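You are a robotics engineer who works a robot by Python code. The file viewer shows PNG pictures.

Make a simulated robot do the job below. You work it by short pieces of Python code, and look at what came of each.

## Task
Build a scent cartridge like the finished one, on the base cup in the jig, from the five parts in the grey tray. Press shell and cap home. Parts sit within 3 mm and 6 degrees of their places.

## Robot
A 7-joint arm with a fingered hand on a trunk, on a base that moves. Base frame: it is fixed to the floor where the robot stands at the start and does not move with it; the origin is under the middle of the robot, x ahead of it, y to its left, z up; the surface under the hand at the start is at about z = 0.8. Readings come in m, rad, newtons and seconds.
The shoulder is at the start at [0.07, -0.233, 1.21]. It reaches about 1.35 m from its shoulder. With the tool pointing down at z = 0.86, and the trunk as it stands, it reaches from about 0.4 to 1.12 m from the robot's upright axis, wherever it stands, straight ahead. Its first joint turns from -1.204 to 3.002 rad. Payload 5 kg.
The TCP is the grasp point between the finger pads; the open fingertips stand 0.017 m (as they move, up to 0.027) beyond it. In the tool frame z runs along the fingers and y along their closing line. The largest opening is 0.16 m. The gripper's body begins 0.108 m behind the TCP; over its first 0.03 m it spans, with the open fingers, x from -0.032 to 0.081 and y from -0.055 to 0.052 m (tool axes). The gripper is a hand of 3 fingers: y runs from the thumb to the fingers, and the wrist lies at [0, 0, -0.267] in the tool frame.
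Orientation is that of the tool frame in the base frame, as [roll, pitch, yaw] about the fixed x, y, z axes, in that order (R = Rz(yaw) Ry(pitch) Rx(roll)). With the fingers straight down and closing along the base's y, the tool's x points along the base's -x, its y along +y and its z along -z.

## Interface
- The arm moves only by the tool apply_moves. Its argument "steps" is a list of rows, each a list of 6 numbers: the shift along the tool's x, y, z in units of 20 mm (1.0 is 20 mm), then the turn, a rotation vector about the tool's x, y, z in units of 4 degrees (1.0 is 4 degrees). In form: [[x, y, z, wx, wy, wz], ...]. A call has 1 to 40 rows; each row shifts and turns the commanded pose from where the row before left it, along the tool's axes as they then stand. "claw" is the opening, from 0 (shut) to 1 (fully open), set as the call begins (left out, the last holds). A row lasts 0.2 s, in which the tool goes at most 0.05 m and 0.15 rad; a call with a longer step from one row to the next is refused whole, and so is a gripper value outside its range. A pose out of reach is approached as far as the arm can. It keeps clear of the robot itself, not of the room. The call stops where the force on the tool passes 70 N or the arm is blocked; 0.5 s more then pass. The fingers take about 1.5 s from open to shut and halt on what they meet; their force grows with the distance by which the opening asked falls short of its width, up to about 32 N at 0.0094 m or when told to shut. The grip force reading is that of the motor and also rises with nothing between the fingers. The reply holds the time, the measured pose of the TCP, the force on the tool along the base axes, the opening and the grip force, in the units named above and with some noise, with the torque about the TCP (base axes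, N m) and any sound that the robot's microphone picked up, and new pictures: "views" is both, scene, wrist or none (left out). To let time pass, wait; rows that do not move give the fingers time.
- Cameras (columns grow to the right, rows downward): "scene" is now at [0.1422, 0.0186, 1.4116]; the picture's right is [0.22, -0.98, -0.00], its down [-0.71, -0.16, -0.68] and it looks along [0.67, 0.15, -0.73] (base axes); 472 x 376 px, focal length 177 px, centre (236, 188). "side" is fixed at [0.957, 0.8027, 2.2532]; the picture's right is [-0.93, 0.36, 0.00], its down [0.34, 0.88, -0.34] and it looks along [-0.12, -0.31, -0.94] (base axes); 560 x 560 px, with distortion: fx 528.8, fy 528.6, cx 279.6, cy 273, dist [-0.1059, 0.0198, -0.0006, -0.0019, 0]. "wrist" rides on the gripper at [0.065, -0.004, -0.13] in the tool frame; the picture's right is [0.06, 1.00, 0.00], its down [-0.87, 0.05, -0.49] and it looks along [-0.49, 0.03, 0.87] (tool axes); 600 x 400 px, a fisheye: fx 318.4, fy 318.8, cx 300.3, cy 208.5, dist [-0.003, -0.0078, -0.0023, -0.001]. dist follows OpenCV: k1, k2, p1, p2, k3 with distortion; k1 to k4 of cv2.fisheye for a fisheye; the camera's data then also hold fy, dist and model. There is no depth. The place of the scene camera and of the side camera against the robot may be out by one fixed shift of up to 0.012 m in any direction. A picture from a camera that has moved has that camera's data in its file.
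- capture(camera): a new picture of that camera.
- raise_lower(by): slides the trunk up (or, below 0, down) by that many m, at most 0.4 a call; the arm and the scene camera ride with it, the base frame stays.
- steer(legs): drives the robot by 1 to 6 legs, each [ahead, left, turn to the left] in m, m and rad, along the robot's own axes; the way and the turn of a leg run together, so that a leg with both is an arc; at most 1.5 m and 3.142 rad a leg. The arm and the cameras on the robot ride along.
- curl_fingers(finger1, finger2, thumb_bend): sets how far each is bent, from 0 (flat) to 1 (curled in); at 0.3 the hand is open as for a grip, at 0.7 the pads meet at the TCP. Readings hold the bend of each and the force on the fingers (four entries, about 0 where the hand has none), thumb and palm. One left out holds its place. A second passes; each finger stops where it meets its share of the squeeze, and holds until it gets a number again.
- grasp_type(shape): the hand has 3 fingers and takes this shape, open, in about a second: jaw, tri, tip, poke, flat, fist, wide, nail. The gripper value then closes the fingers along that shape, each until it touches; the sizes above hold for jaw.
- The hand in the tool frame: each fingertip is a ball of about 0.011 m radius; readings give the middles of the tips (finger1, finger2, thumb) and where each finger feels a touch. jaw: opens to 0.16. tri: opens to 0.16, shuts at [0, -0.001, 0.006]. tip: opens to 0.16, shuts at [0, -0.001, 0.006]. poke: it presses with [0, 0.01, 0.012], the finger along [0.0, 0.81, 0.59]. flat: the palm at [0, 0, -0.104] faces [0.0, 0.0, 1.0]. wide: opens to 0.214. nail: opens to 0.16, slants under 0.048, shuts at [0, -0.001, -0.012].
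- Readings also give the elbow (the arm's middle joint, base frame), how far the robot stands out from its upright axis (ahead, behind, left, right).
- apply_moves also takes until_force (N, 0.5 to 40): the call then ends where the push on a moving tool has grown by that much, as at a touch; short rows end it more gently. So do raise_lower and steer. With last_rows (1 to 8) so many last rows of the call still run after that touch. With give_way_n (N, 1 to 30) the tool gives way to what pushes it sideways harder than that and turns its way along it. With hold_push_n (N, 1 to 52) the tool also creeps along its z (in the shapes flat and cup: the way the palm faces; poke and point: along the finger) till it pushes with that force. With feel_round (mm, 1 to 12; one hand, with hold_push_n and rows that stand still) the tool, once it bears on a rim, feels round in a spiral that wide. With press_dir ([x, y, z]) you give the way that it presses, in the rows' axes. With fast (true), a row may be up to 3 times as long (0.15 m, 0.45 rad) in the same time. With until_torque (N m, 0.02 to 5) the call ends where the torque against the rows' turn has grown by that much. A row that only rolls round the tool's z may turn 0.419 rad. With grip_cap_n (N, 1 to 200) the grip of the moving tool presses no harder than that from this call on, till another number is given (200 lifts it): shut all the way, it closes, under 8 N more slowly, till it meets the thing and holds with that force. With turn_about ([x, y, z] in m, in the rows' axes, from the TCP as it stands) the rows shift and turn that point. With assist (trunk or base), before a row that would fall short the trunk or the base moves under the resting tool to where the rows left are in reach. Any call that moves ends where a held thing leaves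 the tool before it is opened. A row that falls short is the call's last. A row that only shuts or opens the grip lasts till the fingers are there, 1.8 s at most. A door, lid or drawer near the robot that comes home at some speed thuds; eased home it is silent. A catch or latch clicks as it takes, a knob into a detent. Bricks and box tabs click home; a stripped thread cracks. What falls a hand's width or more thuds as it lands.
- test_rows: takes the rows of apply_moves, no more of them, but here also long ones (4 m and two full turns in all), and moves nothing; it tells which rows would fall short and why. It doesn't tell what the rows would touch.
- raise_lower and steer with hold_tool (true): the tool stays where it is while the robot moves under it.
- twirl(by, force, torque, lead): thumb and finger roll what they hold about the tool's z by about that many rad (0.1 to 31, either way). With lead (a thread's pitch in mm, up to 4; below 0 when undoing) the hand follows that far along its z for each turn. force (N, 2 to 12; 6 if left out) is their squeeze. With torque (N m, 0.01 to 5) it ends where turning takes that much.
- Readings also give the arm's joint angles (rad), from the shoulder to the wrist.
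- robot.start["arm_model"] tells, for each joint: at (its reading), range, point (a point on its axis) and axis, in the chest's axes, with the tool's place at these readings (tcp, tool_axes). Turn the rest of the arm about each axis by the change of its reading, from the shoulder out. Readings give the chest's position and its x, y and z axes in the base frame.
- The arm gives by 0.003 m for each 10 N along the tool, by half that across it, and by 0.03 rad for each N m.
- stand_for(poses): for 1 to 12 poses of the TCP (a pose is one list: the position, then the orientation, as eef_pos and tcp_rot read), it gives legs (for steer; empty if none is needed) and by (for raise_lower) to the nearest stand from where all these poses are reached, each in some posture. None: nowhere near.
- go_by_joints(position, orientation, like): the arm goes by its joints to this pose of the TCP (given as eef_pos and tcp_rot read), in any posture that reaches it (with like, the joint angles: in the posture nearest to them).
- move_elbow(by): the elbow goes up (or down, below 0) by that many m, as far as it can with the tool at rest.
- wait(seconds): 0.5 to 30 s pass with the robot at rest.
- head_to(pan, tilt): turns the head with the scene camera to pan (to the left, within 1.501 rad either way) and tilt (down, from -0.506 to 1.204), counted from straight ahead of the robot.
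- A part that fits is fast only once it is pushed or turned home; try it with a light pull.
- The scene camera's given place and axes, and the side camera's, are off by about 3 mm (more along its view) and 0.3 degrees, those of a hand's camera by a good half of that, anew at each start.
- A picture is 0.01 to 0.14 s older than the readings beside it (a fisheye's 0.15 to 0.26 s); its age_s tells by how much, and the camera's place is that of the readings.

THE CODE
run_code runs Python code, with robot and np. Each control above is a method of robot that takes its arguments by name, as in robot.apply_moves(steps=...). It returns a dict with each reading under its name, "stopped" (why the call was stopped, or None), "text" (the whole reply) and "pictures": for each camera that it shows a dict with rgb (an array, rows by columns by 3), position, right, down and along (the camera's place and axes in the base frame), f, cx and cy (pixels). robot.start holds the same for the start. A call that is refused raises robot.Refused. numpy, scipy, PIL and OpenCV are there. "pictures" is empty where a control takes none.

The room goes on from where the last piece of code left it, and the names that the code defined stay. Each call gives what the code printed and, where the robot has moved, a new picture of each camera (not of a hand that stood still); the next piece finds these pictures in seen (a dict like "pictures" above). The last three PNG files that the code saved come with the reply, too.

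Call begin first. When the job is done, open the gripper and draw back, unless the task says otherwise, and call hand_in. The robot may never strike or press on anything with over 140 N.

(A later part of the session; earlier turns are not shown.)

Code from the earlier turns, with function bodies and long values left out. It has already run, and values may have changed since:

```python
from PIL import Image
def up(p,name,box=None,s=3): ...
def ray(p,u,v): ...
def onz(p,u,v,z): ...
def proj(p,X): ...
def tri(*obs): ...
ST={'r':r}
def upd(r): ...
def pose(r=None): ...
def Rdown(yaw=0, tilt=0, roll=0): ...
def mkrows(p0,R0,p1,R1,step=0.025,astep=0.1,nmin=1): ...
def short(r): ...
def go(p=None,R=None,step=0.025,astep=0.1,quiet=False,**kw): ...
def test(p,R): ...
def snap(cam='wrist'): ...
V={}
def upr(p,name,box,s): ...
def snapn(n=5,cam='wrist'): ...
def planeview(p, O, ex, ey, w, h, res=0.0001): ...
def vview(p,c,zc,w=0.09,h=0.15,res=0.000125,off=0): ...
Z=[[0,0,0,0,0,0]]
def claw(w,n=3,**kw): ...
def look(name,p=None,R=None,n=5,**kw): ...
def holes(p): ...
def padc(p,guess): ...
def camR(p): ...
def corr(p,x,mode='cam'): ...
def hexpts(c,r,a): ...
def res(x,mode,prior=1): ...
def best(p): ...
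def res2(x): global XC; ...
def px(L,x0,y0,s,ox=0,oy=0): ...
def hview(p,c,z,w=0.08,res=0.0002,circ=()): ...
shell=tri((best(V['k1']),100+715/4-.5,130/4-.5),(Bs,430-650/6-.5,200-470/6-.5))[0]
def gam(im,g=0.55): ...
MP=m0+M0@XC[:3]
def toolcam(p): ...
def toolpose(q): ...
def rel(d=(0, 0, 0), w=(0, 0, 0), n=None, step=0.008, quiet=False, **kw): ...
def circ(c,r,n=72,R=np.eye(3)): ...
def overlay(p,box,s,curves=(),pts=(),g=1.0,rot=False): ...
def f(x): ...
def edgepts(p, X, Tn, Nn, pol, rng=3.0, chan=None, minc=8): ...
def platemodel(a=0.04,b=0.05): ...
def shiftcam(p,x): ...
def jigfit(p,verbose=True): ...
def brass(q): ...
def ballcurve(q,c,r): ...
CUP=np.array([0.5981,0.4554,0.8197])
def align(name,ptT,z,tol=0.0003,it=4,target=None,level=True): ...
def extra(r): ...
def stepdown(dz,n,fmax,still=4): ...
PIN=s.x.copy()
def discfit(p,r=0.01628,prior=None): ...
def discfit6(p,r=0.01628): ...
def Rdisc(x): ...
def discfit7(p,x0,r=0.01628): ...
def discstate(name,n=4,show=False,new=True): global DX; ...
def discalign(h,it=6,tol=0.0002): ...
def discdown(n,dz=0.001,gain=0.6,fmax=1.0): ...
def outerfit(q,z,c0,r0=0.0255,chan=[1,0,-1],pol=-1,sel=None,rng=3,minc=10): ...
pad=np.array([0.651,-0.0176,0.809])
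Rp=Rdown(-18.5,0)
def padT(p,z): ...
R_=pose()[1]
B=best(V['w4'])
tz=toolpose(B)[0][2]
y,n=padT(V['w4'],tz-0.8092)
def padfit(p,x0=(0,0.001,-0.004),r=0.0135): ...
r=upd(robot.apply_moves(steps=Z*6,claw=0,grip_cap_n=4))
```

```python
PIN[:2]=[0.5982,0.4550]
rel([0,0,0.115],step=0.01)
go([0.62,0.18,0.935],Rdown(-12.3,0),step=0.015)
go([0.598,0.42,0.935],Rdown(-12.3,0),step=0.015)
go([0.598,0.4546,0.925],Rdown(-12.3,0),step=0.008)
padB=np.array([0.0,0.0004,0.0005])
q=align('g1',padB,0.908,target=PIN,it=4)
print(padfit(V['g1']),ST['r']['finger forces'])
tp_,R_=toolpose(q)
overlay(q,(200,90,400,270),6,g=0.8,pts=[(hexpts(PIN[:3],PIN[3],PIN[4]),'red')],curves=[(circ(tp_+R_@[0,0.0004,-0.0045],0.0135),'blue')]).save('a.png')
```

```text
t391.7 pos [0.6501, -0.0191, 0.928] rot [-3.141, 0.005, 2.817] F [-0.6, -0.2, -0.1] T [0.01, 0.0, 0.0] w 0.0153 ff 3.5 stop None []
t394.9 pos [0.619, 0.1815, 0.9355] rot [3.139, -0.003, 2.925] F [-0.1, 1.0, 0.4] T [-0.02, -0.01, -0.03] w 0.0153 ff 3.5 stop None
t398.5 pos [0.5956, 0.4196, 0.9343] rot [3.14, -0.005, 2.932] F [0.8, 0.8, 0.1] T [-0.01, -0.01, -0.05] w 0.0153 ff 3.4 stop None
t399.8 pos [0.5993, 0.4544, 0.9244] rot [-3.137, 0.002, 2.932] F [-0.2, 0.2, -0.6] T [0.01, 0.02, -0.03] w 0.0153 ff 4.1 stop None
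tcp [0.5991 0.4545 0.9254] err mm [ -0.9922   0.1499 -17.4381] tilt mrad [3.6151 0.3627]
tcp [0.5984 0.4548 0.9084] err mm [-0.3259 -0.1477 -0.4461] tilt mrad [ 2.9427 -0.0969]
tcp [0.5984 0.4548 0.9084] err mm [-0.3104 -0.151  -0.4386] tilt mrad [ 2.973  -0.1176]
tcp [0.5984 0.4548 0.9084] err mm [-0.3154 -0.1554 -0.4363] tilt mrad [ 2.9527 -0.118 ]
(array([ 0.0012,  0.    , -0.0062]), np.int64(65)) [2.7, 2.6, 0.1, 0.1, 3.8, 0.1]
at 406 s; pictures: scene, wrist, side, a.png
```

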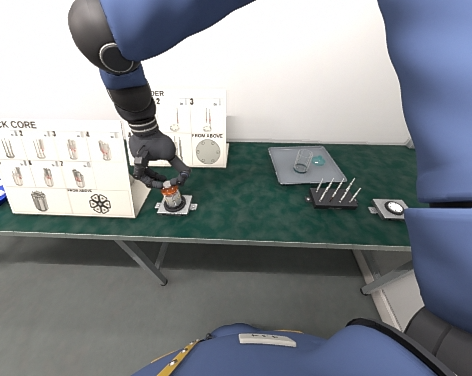

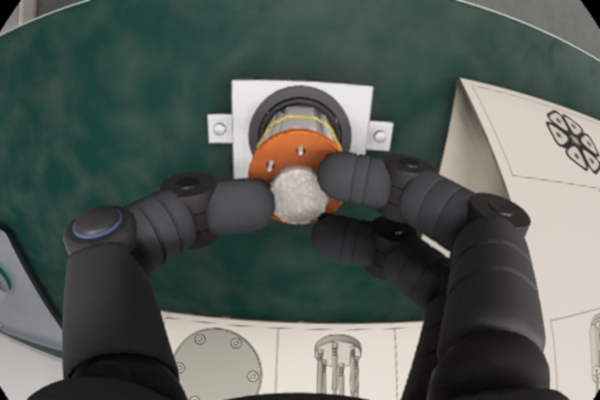

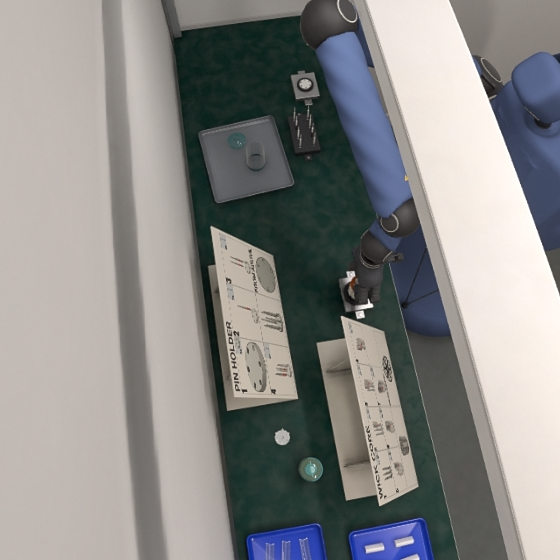

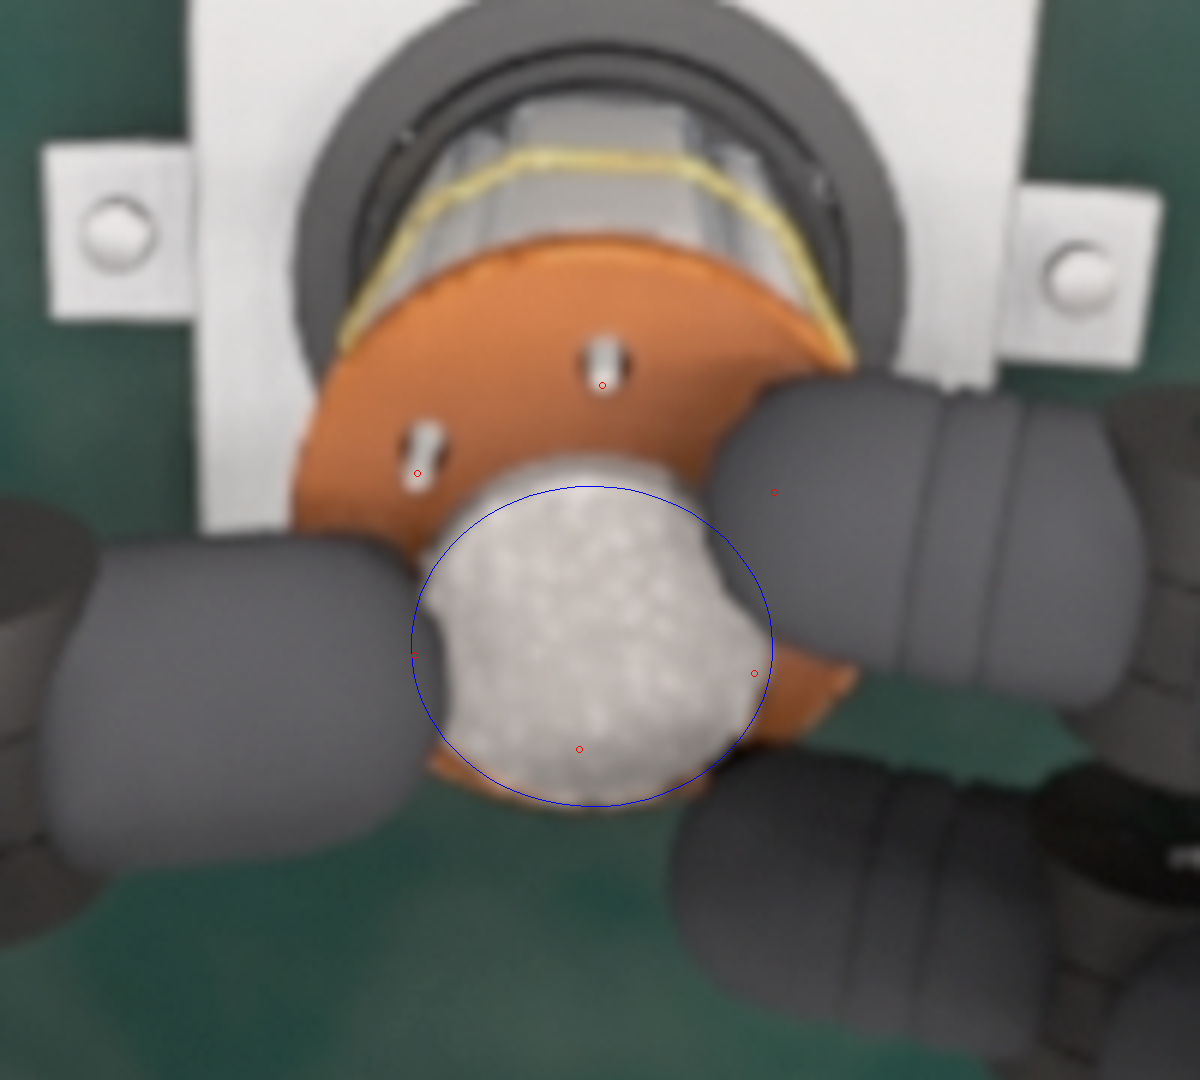

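```python
padB=np.array([0.0003,0.0004,0.0005]); d=np.zeros(3)
for i in range(14):
    rel([d[0],d[1],-0.0012 if i<4 else -0.0007],quiet=True)
    q=jigfit(look('g2',n=2),verbose=False); tp_,R_=toolpose(q); cb=tp_+R_@padB
    print(((cb-PIN[:3])*1000).round(2),ST['r']['mean force'],ST['r']['finger forces'],extra(ST['r']) or '')
    d=(PIN[:3]-cb)*0.5
    if ST['r']['mean force'][2]>0.5: break
overlay(q,(200,90,400,270),6,g=0.8,pts=[(hexpts(PIN[:3],PIN[3],PIN[4]),'red')],curves=[(circ(tp_+R_@[0,0.0004,-0.0045],0.0135),'blue')]).save('a.png')
```

```text
[-0.65  0.61  5.42] [-0.12, -0.01, 0.09] [2.8, 2.6, 0.1, 0.0, 4.0, 0.0] 
[-0.89 -0.21  5.09] [-0.02, -0.09, -0.16] [2.8, 2.7, 0.0, 0.0, 4.0, 0.0] 
[0.25 0.01 3.19] [0.29, -0.05, 0.14] [2.8, 2.7, 0.0, 0.0, 3.8, 0.0] 
[0.51 0.33 2.08] [0.3, -0.1, -0.21] [2.8, 2.6, 0.1, 0.0, 3.8, 0.1] 
[ 0.42 -0.54  2.31] [0.34, -0.34, 0.21] [2.9, 2.6, 0.0, 0.0, 3.9, 0.0] 
[ 0.64 -0.27  1.27] [0.16, -0.16, 0.15] [2.9, 2.6, 0.1, 0.1, 3.8, 0.0] 
[-0.14 -0.01  0.07] [-0.22, 0.22, -0.29] [2.8, 2.6, 0.1, 0.0, 4.0, 0.0] 
[-0.14 -0.01  0.07] [-0.07, -0.1, -0.02] [2.7, 2.6, 0.1, 0.0, 3.9, 0.1] 
[-0.98  0.16 -0.66] [0.33, -0.69, 2.45] [4.1, 3.9, 0.0, 0.0, 5.9, 0.0]
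at 419 s; pictures: scene, wrist, side, a.png
```

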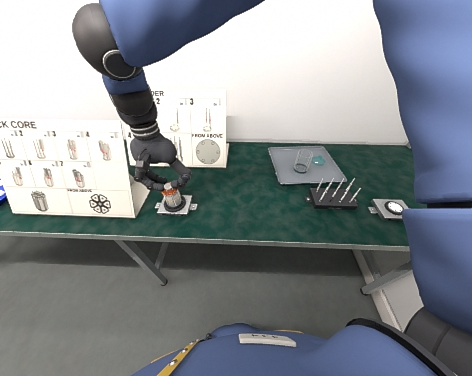

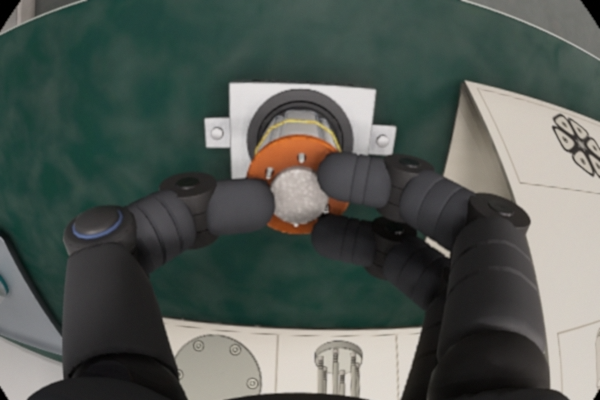

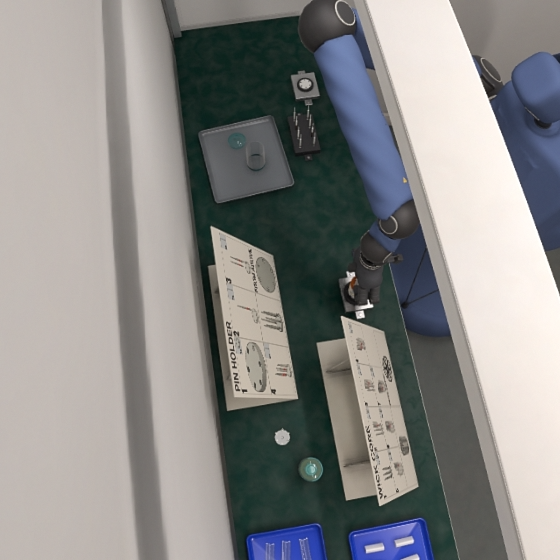

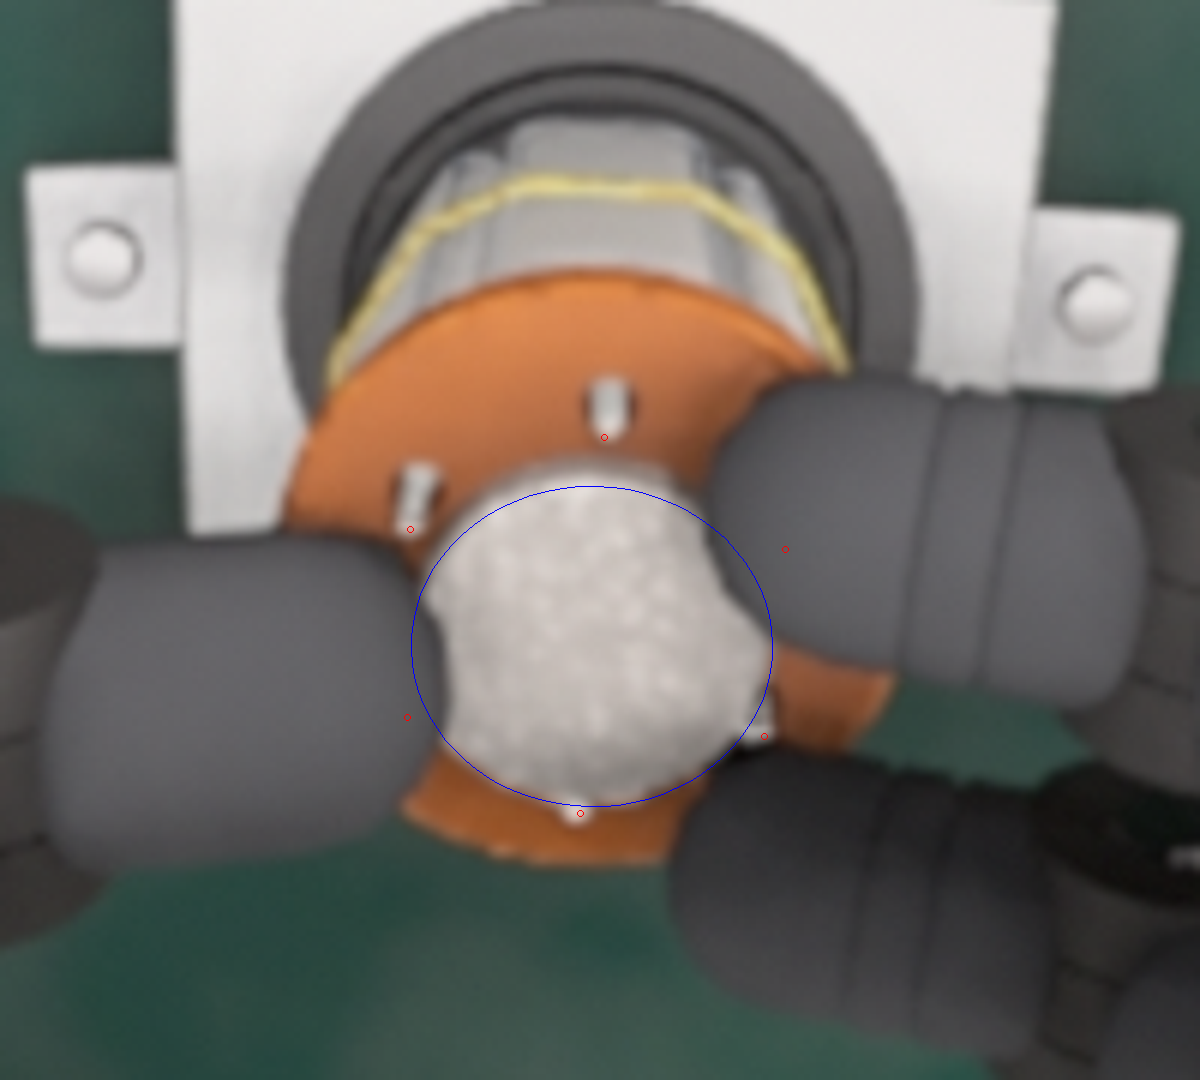

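```python
rel([0.0004,0,0.0008],quiet=True)
for i in range(4):
    q=jigfit(look('g3',n=2),verbose=False); tp_,R_=toolpose(q); cb=tp_+R_@padB
    print(((cb-PIN[:3])*1000).round(2),ST['r']['mean force'],ST['r']['finger forces'])
    if ST['r']['mean force'][2]<0.45: break
    rel([0.0002,0,0.0004],quiet=True)
if np.linalg.norm((cb-PIN[:3])[:2])<0.0009 and ST['r']['mean force'][2]<0.45:
    r=upd(robot.apply_moves(steps=Z*5,claw=0.023/0.16)); print(short(r),r['finger forces'],extra(r))
    q=jigfit(look('g4',n=3),verbose=False)
overlay(q,(200,90,400,270),6,g=0.8,pts=[(hexpts(PIN[:3],PIN[3],PIN[4]),'red')],curves=[(circ([PIN[0],PIN[1],0.900],0.0135),'blue')]).save('a.png')
```

```text
[-0.9  -0.56 -0.57] [0.46, 0.27, 0.29] [3.1, 2.8, 0.1, 0.0, 4.2, 0.0]
at 421 s; pictures: scene, wrist, side, a.png
```

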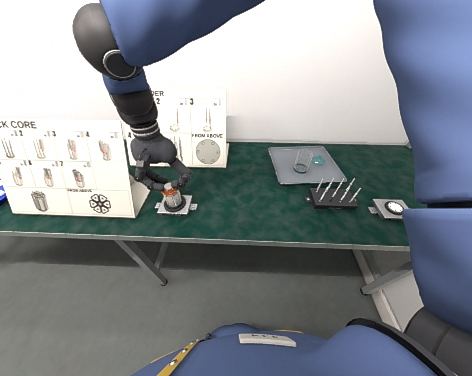

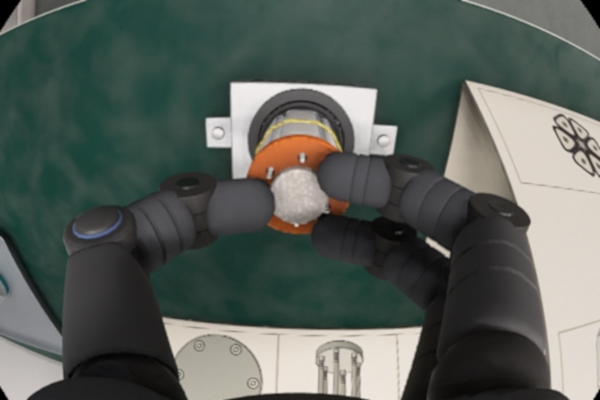

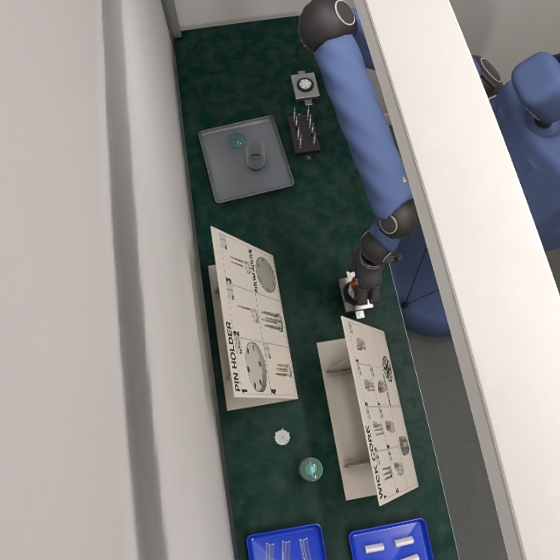

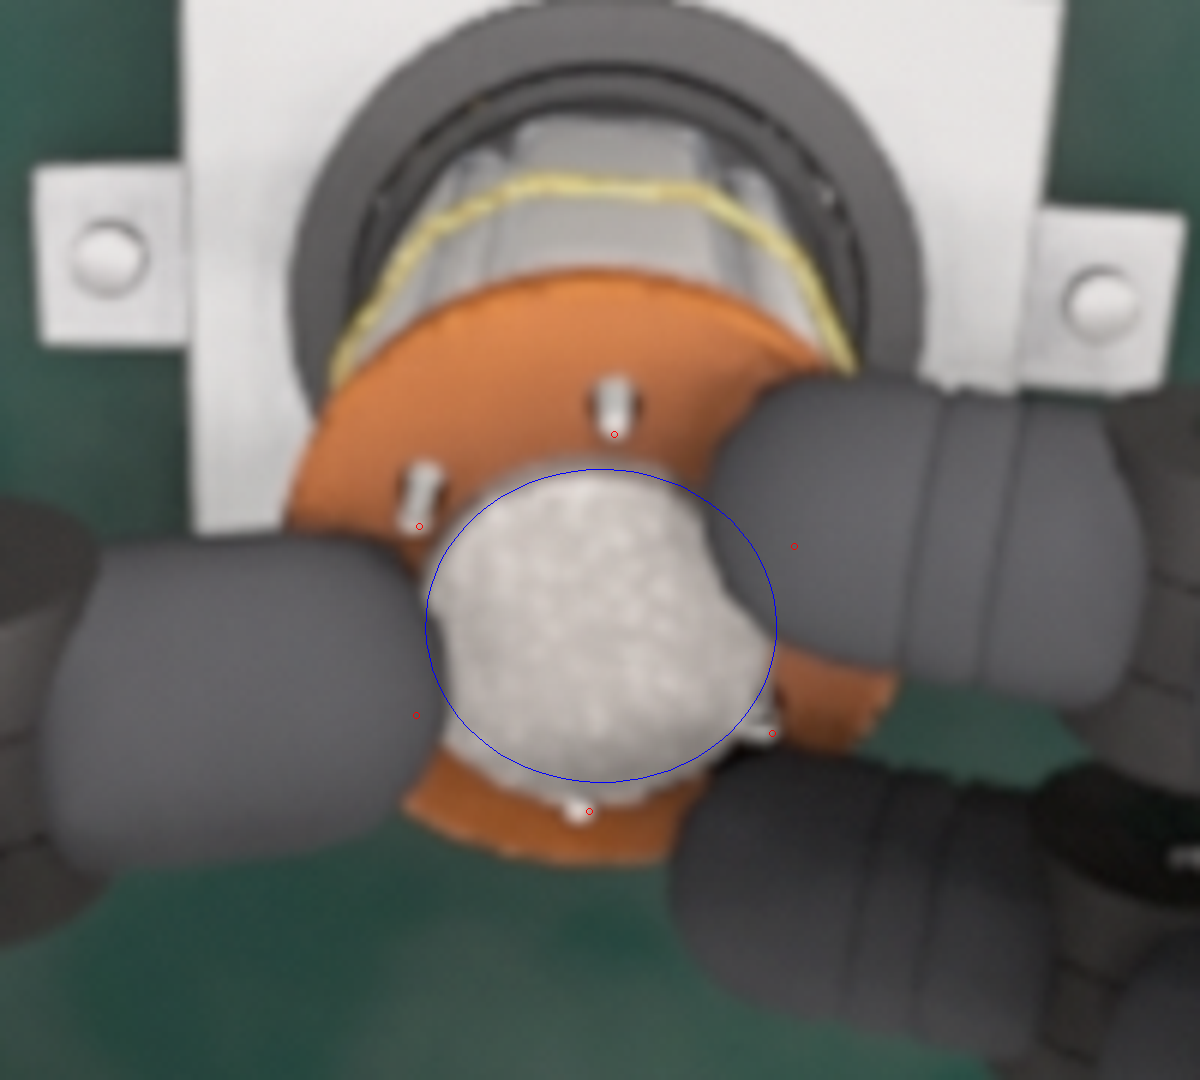

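```python
PIN[:2]=[0.5982,0.4547]
rel([0.0005,0.0001,0.0005],quiet=True)
for i in range(4):
    q=jigfit(look('g3',n=2),verbose=False); tp_,R_=toolpose(q); cb=tp_+R_@padB
    print(((cb-PIN[:3])*1000).round(2),ST['r']['mean force'],ST['r']['finger forces'])
    e=(PIN[:3]-cb)
    if np.linalg.norm(e[:2])<0.0006 and ST['r']['mean force'][2]<0.45: 
        r=upd(robot.apply_moves(steps=Z*5,claw=0.023/0.16)); print('open',short(r),r['finger forces'],extra(r))
        q=jigfit(look('g4',n=3),verbose=False); break
    rel([e[0]*0.5,e[1]*0.5,0.0],quiet=True)
overlay(q,(200,90,400,270),6,g=0.8,pts=[(hexpts(PIN[:3],PIN[3],PIN[4]),'red')],curves=[(circ([PIN[0],PIN[1],0.900],0.0135),'blue')]).save('a.png')
```

```text
[ 0.33  0.69 -0.53] [-0.12, -0.33, 0.44] [2.9, 2.6, 0.1, 0.0, 4.7, 0.0]
[ 0.19 -0.01 -0.62] [-0.64, 0.47, 1.74] [4.1, 3.6, 0.1, 0.0, 5.4, 0.1]
[ 0.29  0.23 -0.5 ] [-0.22, -0.06, 0.86] [3.0, 2.7, 0.0, 0.0, 4.2, 0.0]
[ 0.3   0.25 -0.48] [-0.05, 0.21, 0.29] [2.9, 2.7, 0.1, 0.1, 4.2, 0.1]
open t428.2 pos [0.5981, 0.4545, 0.9001] rot [-3.14, 0.002, 2.925] F [0.5, -0.6, 0.2] T [0.03, -0.01, 0.03] w 0.0224 ff 0.1 stop None [0.3, 0.4, 0.0, 0.0, 0.0, 0.0] []
at 429 s; pictures: scene, wrist, side, a.png
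```

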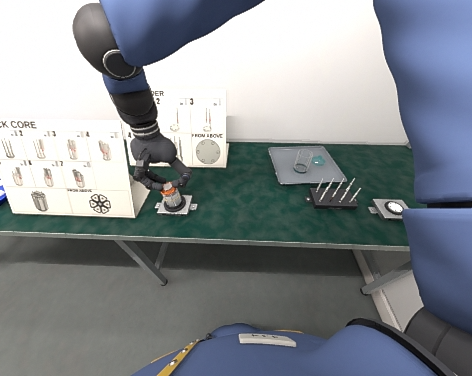

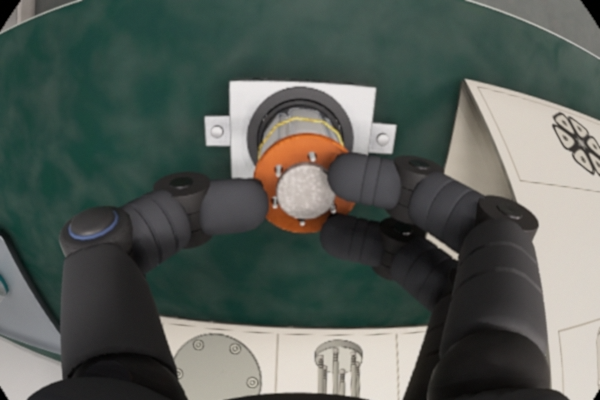

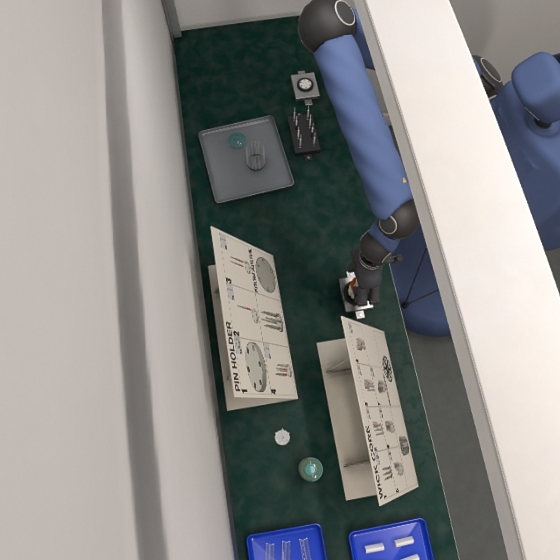

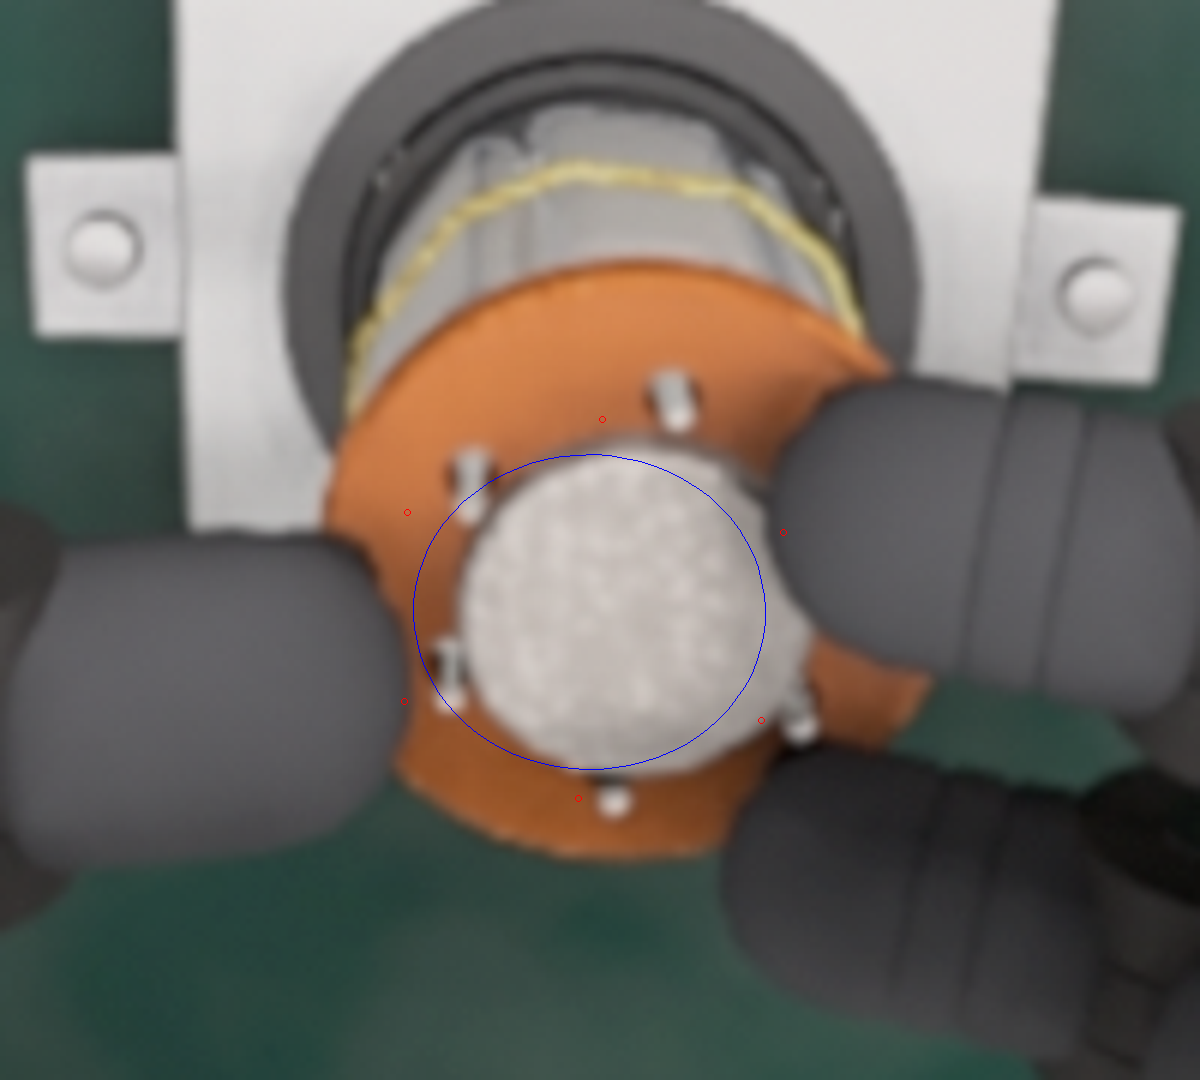

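```python
R_=pose()[1]
rel(R_@[0,-0.0035,0]+[0,0,0.0003],step=0.0007)
q1=jigfit(look('g5',n=3),verbose=False); print(ST['r']['finger forces'])
rel([0,0,0.008],step=0.001)
q2=jigfit(look('g6',n=3),verbose=False); print(ST['r']['finger forces'])
Image.fromarray(np.hstack([np.array(overlay(q,(210,90,390,270),5,g=0.8,pts=[(hexpts(PIN[:3],PIN[3],PIN[4]),'red')],curves=[(circ([PIN[0],PIN[1],0.900],0.0135),'blue')])) for q in (q1,q2)])).save('a.png')
```

```text
t431.0 pos [0.5986, 0.4504, 0.898] rot [-3.14, 0.002, 2.925] F [0.1, 1.0, -0.2] T [0.02, 0.0, 0.0] w 0.0230 ff 0.0 stop None []
[1.3, 0.6, 0.0, 0.0, 0.0, 0.0]
t434.3 pos [0.5975, 0.4492, 0.9066] rot [-3.14, 0.002, 2.925] F [0.2, 0.2, 0.3] T [-0.02, -0.02, -0.02] w 0.0237 ff 0.0 stop None []
[0.0, 0.0, 0.1, 0.0, 0.0, 0.0]
at 435 s; pictures: scene, wrist, side, a.png
```

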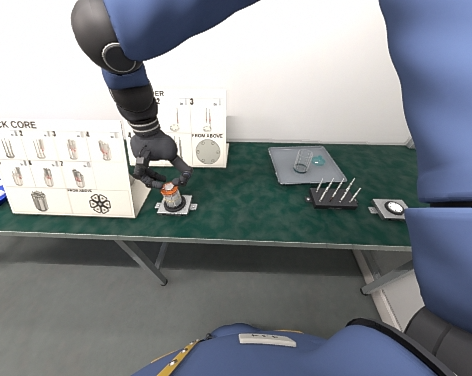

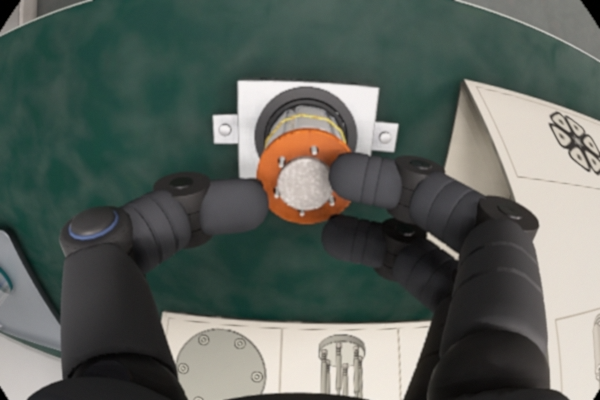

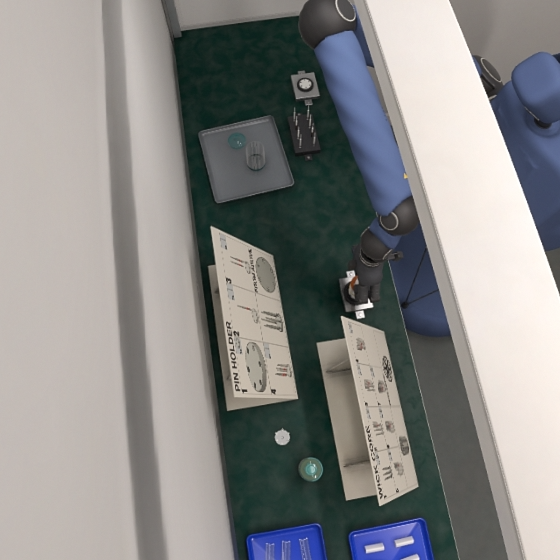

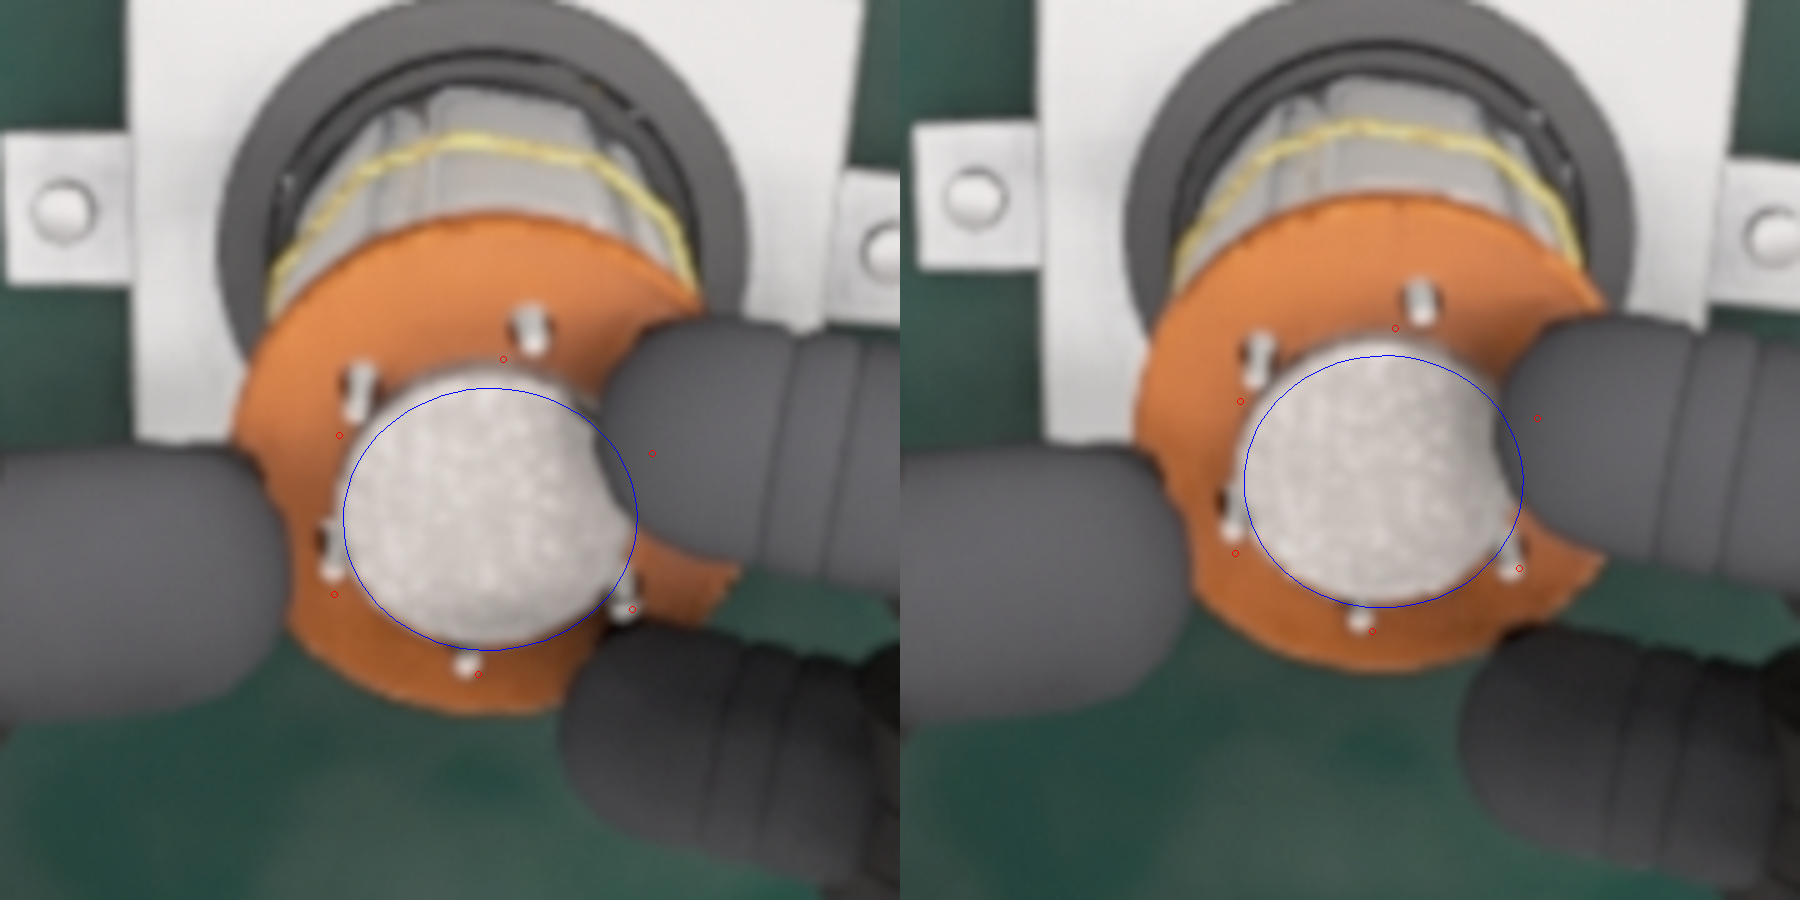

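```python
rel([0,0,0.025],quiet=True); claw(0.048)
look('h1',[0.655,0.443,0.935],Rdown(-11.4,0),n=5,step=0.012)
go([0.58,0.45,0.95],Rdown(-11.4,0),step=0.012)
p,R=[0.545,0.465,0.915],Rdown(-11.4,-42); test(p,R)
q=jigfit(V['h1']); print((outerfit(q,0.895,CUP)[0]-np.r_[CUP[:2],0])*1000,(outerfit(q,0.900,CUP,0.0135,chan=[-1,0,1],pol=-1,rng=5)[0]-np.r_[CUP[:2],0])*1000)
u,v=proj(q,[CUP[0],CUP[1],0.893])[0].astype(int)
overlay(q,(u-75,v-65,u+75,v+65),7,curves=[(circ([CUP[0],CUP[1],0.895],0.0255),'blue')]).save('a.png')
```

```text
t439.0 pos [0.6571, 0.4435, 0.9349] rot [-3.14, 0.001, 2.94] F [0.1, 0.0, 0.3] T [-0.03, -0.04, 0.03] w 0.0486 ff 0.0 stop None
t441.9 pos [0.5786, 0.4486, 0.9513] rot [-3.141, -0.003, 2.942] F [0.7, 0.3, 0.4] T [0.01, 0.0, -0.01] w 0.0486 ff 0.1 stop None
every row is in reach
fingertips at the last pose, as now bent (base frame): [[0.534, 0.502, 0.913], [0.555, 0.499, 0.933], [0.53, 0.432, 0.924]]
jigfit n 59 shift mm [-0.4516 -0.356   0.4236] rot mrad [0.0625 0.1582 1.2483] bias -0.40 rms 0.10
[-1.0465 -0.1505 25.4867] [-0.6993 -1.1817 13.7411]
at 442 s; pictures: scene, wrist, side, a.png
```

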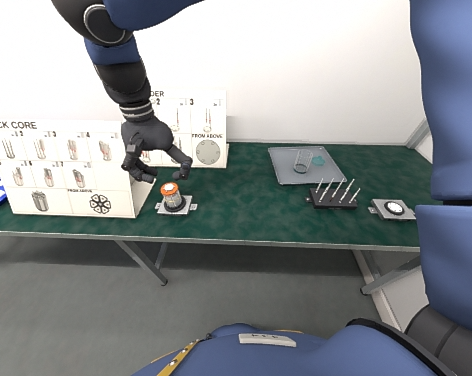

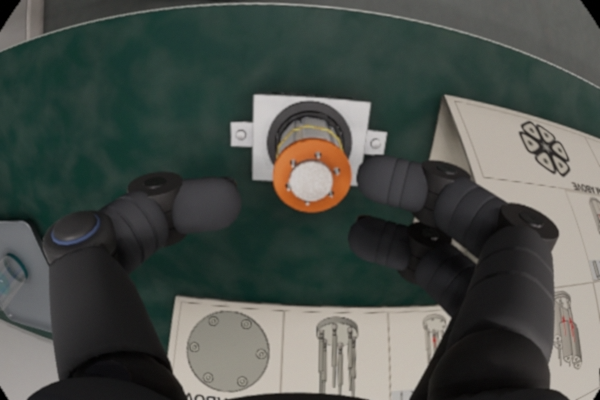

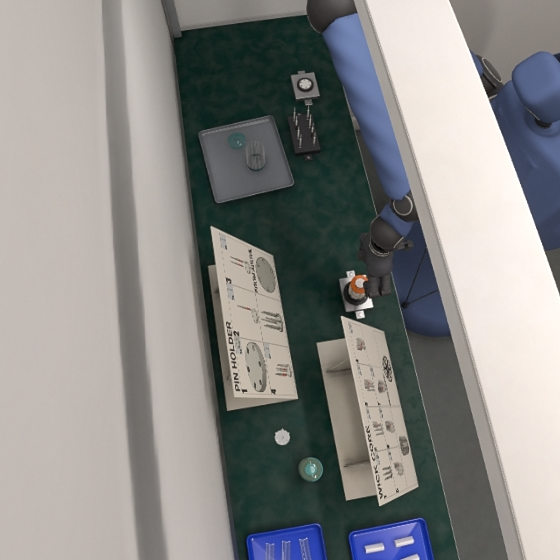

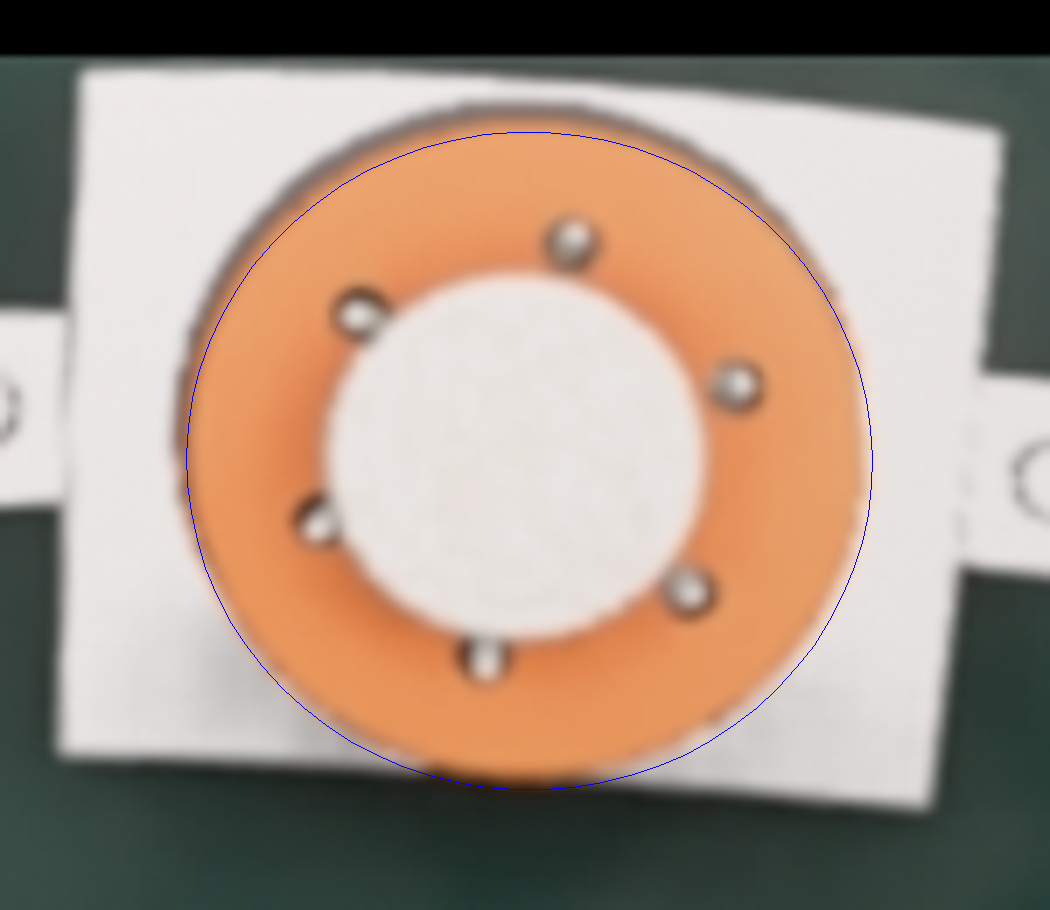

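```python
look('h2',p,R,step=0.012,astep=0.07,n=6)
q=jigfit(V['h2'])
Xf=np.array([0.9012,0.852])
a=vview(dict(q,rgb=gam(q['rgb'],0.7)),CUP,0.872,h=0.14)
B=best(V['f3']); Xf=tri((best(V['f2']),140+550/5-.5,20+700/5-.5),(B,360-688/6-.5,220-168/6-.5))[0] if 'tcp' in V['f2'] else Xf; print(Xf)
b=vview(dict(B,rgb=gam(B['rgb'],0.7)),Xf,0.859,h=0.14)
Image.fromarray(np.hstack([a,b])).save('a.png')
```

```text
t445.7 pos [0.5436, 0.4659, 0.9144] rot [3.141, 0.731, 2.951] F [0.6, 0.7, -0.1] T [0.02, 0.0, -0.01] w 0.0486 ff 0.0 stop None
jigfit n 46 shift mm [-0.0641  0.0682  0.0188] rot mrad [ 2.491  -0.0306  1.0582] bias 0.13 rms 0.14
[0.9013 0.8498 0.9195]
at 447 s; pictures: scene, wrist, side, a.png
```

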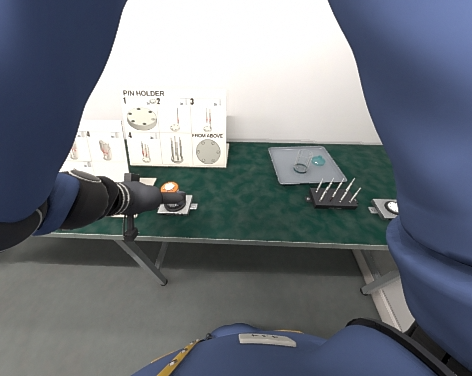

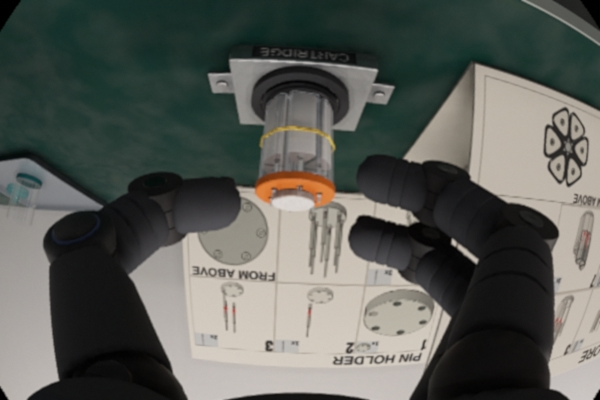

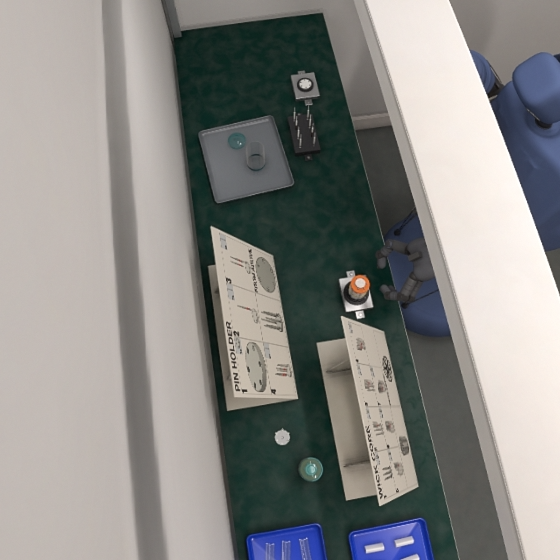

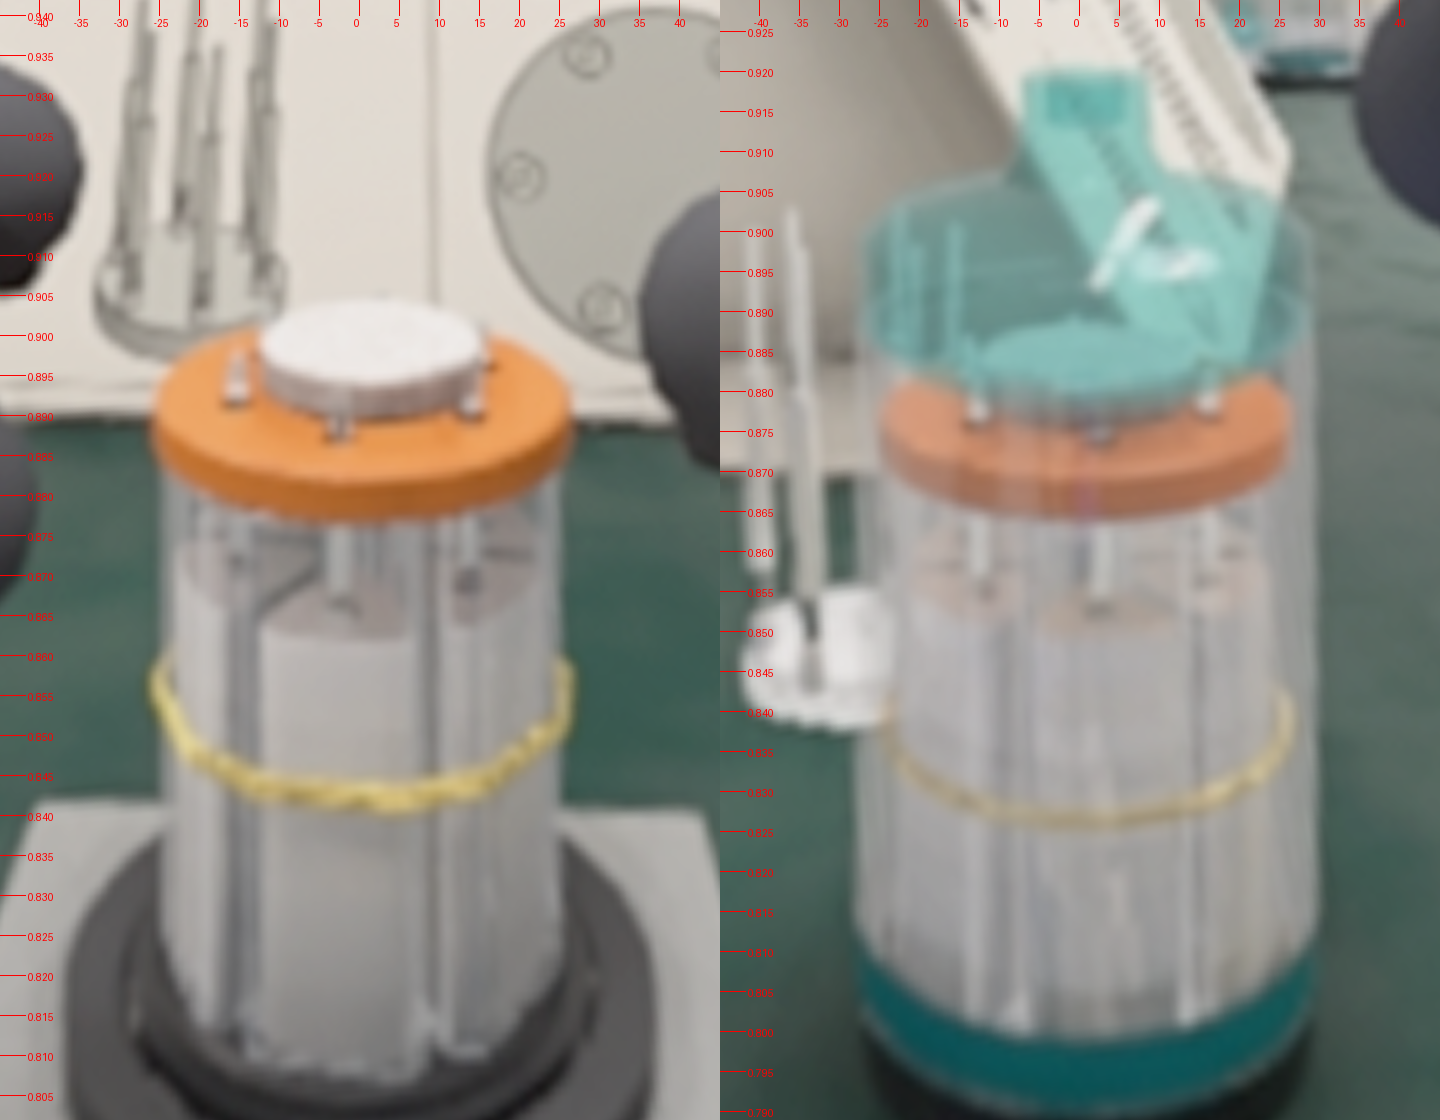

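```python
go([0.55,0.43,0.99],Rdown(-11.4,0),step=0.012,astep=0.07)
go([0.62,0.15,1.0],Rdown(-12,0))
upd(robot.grasp_type(shape='jaw')); claw(0.08)
look('u1',[0.775,-0.062,0.925],Rdown(-12,0))
look('u2',[0.7142,-0.052,0.925],Rdown(-12,0),step=0.012)
B1,B2=best(V['u1']),best(V['u2'])
Image.fromarray(np.vstack([np.hstack([hview(B,shell,z,w=0.075,res=0.0001,circ=(0.0255,0.028)) for z in (0.804,0.884)]) for B in (B1,B2)])).save('a.png')
```

```text
t449.8 pos [0.5514, 0.4296, 0.9893] rot [3.139, -0.002, 2.937] F [0.4, 1.0, 0.6] T [0.0, 0.0, 0.03] w 0.0486 ff 0.1 stop None
t453.3 pos [0.6203, 0.1478, 1.0023] rot [3.139, -0.002, 2.937] F [0.1, -0.9, -0.7] T [0.02, 0.0, -0.02] w 0.0486 ff 0.1 stop None
t459.6 pos [0.7748, -0.0607, 0.9248] rot [-3.14, 0.004, 2.932] F [0.7, 0.4, -0.2] T [-0.01, -0.02, -0.01] w 0.0796 ff 0.1 stop None
t462.2 pos [0.7156, -0.0529, 0.9275] rot [-3.14, -0.002, 2.928] F [0.2, 0.8, 0.3] T [0.01, -0.01, 0.0] w 0.0796 ff 0.1 stop None
at 463 s; pictures: scene, wrist, side, a.png
```

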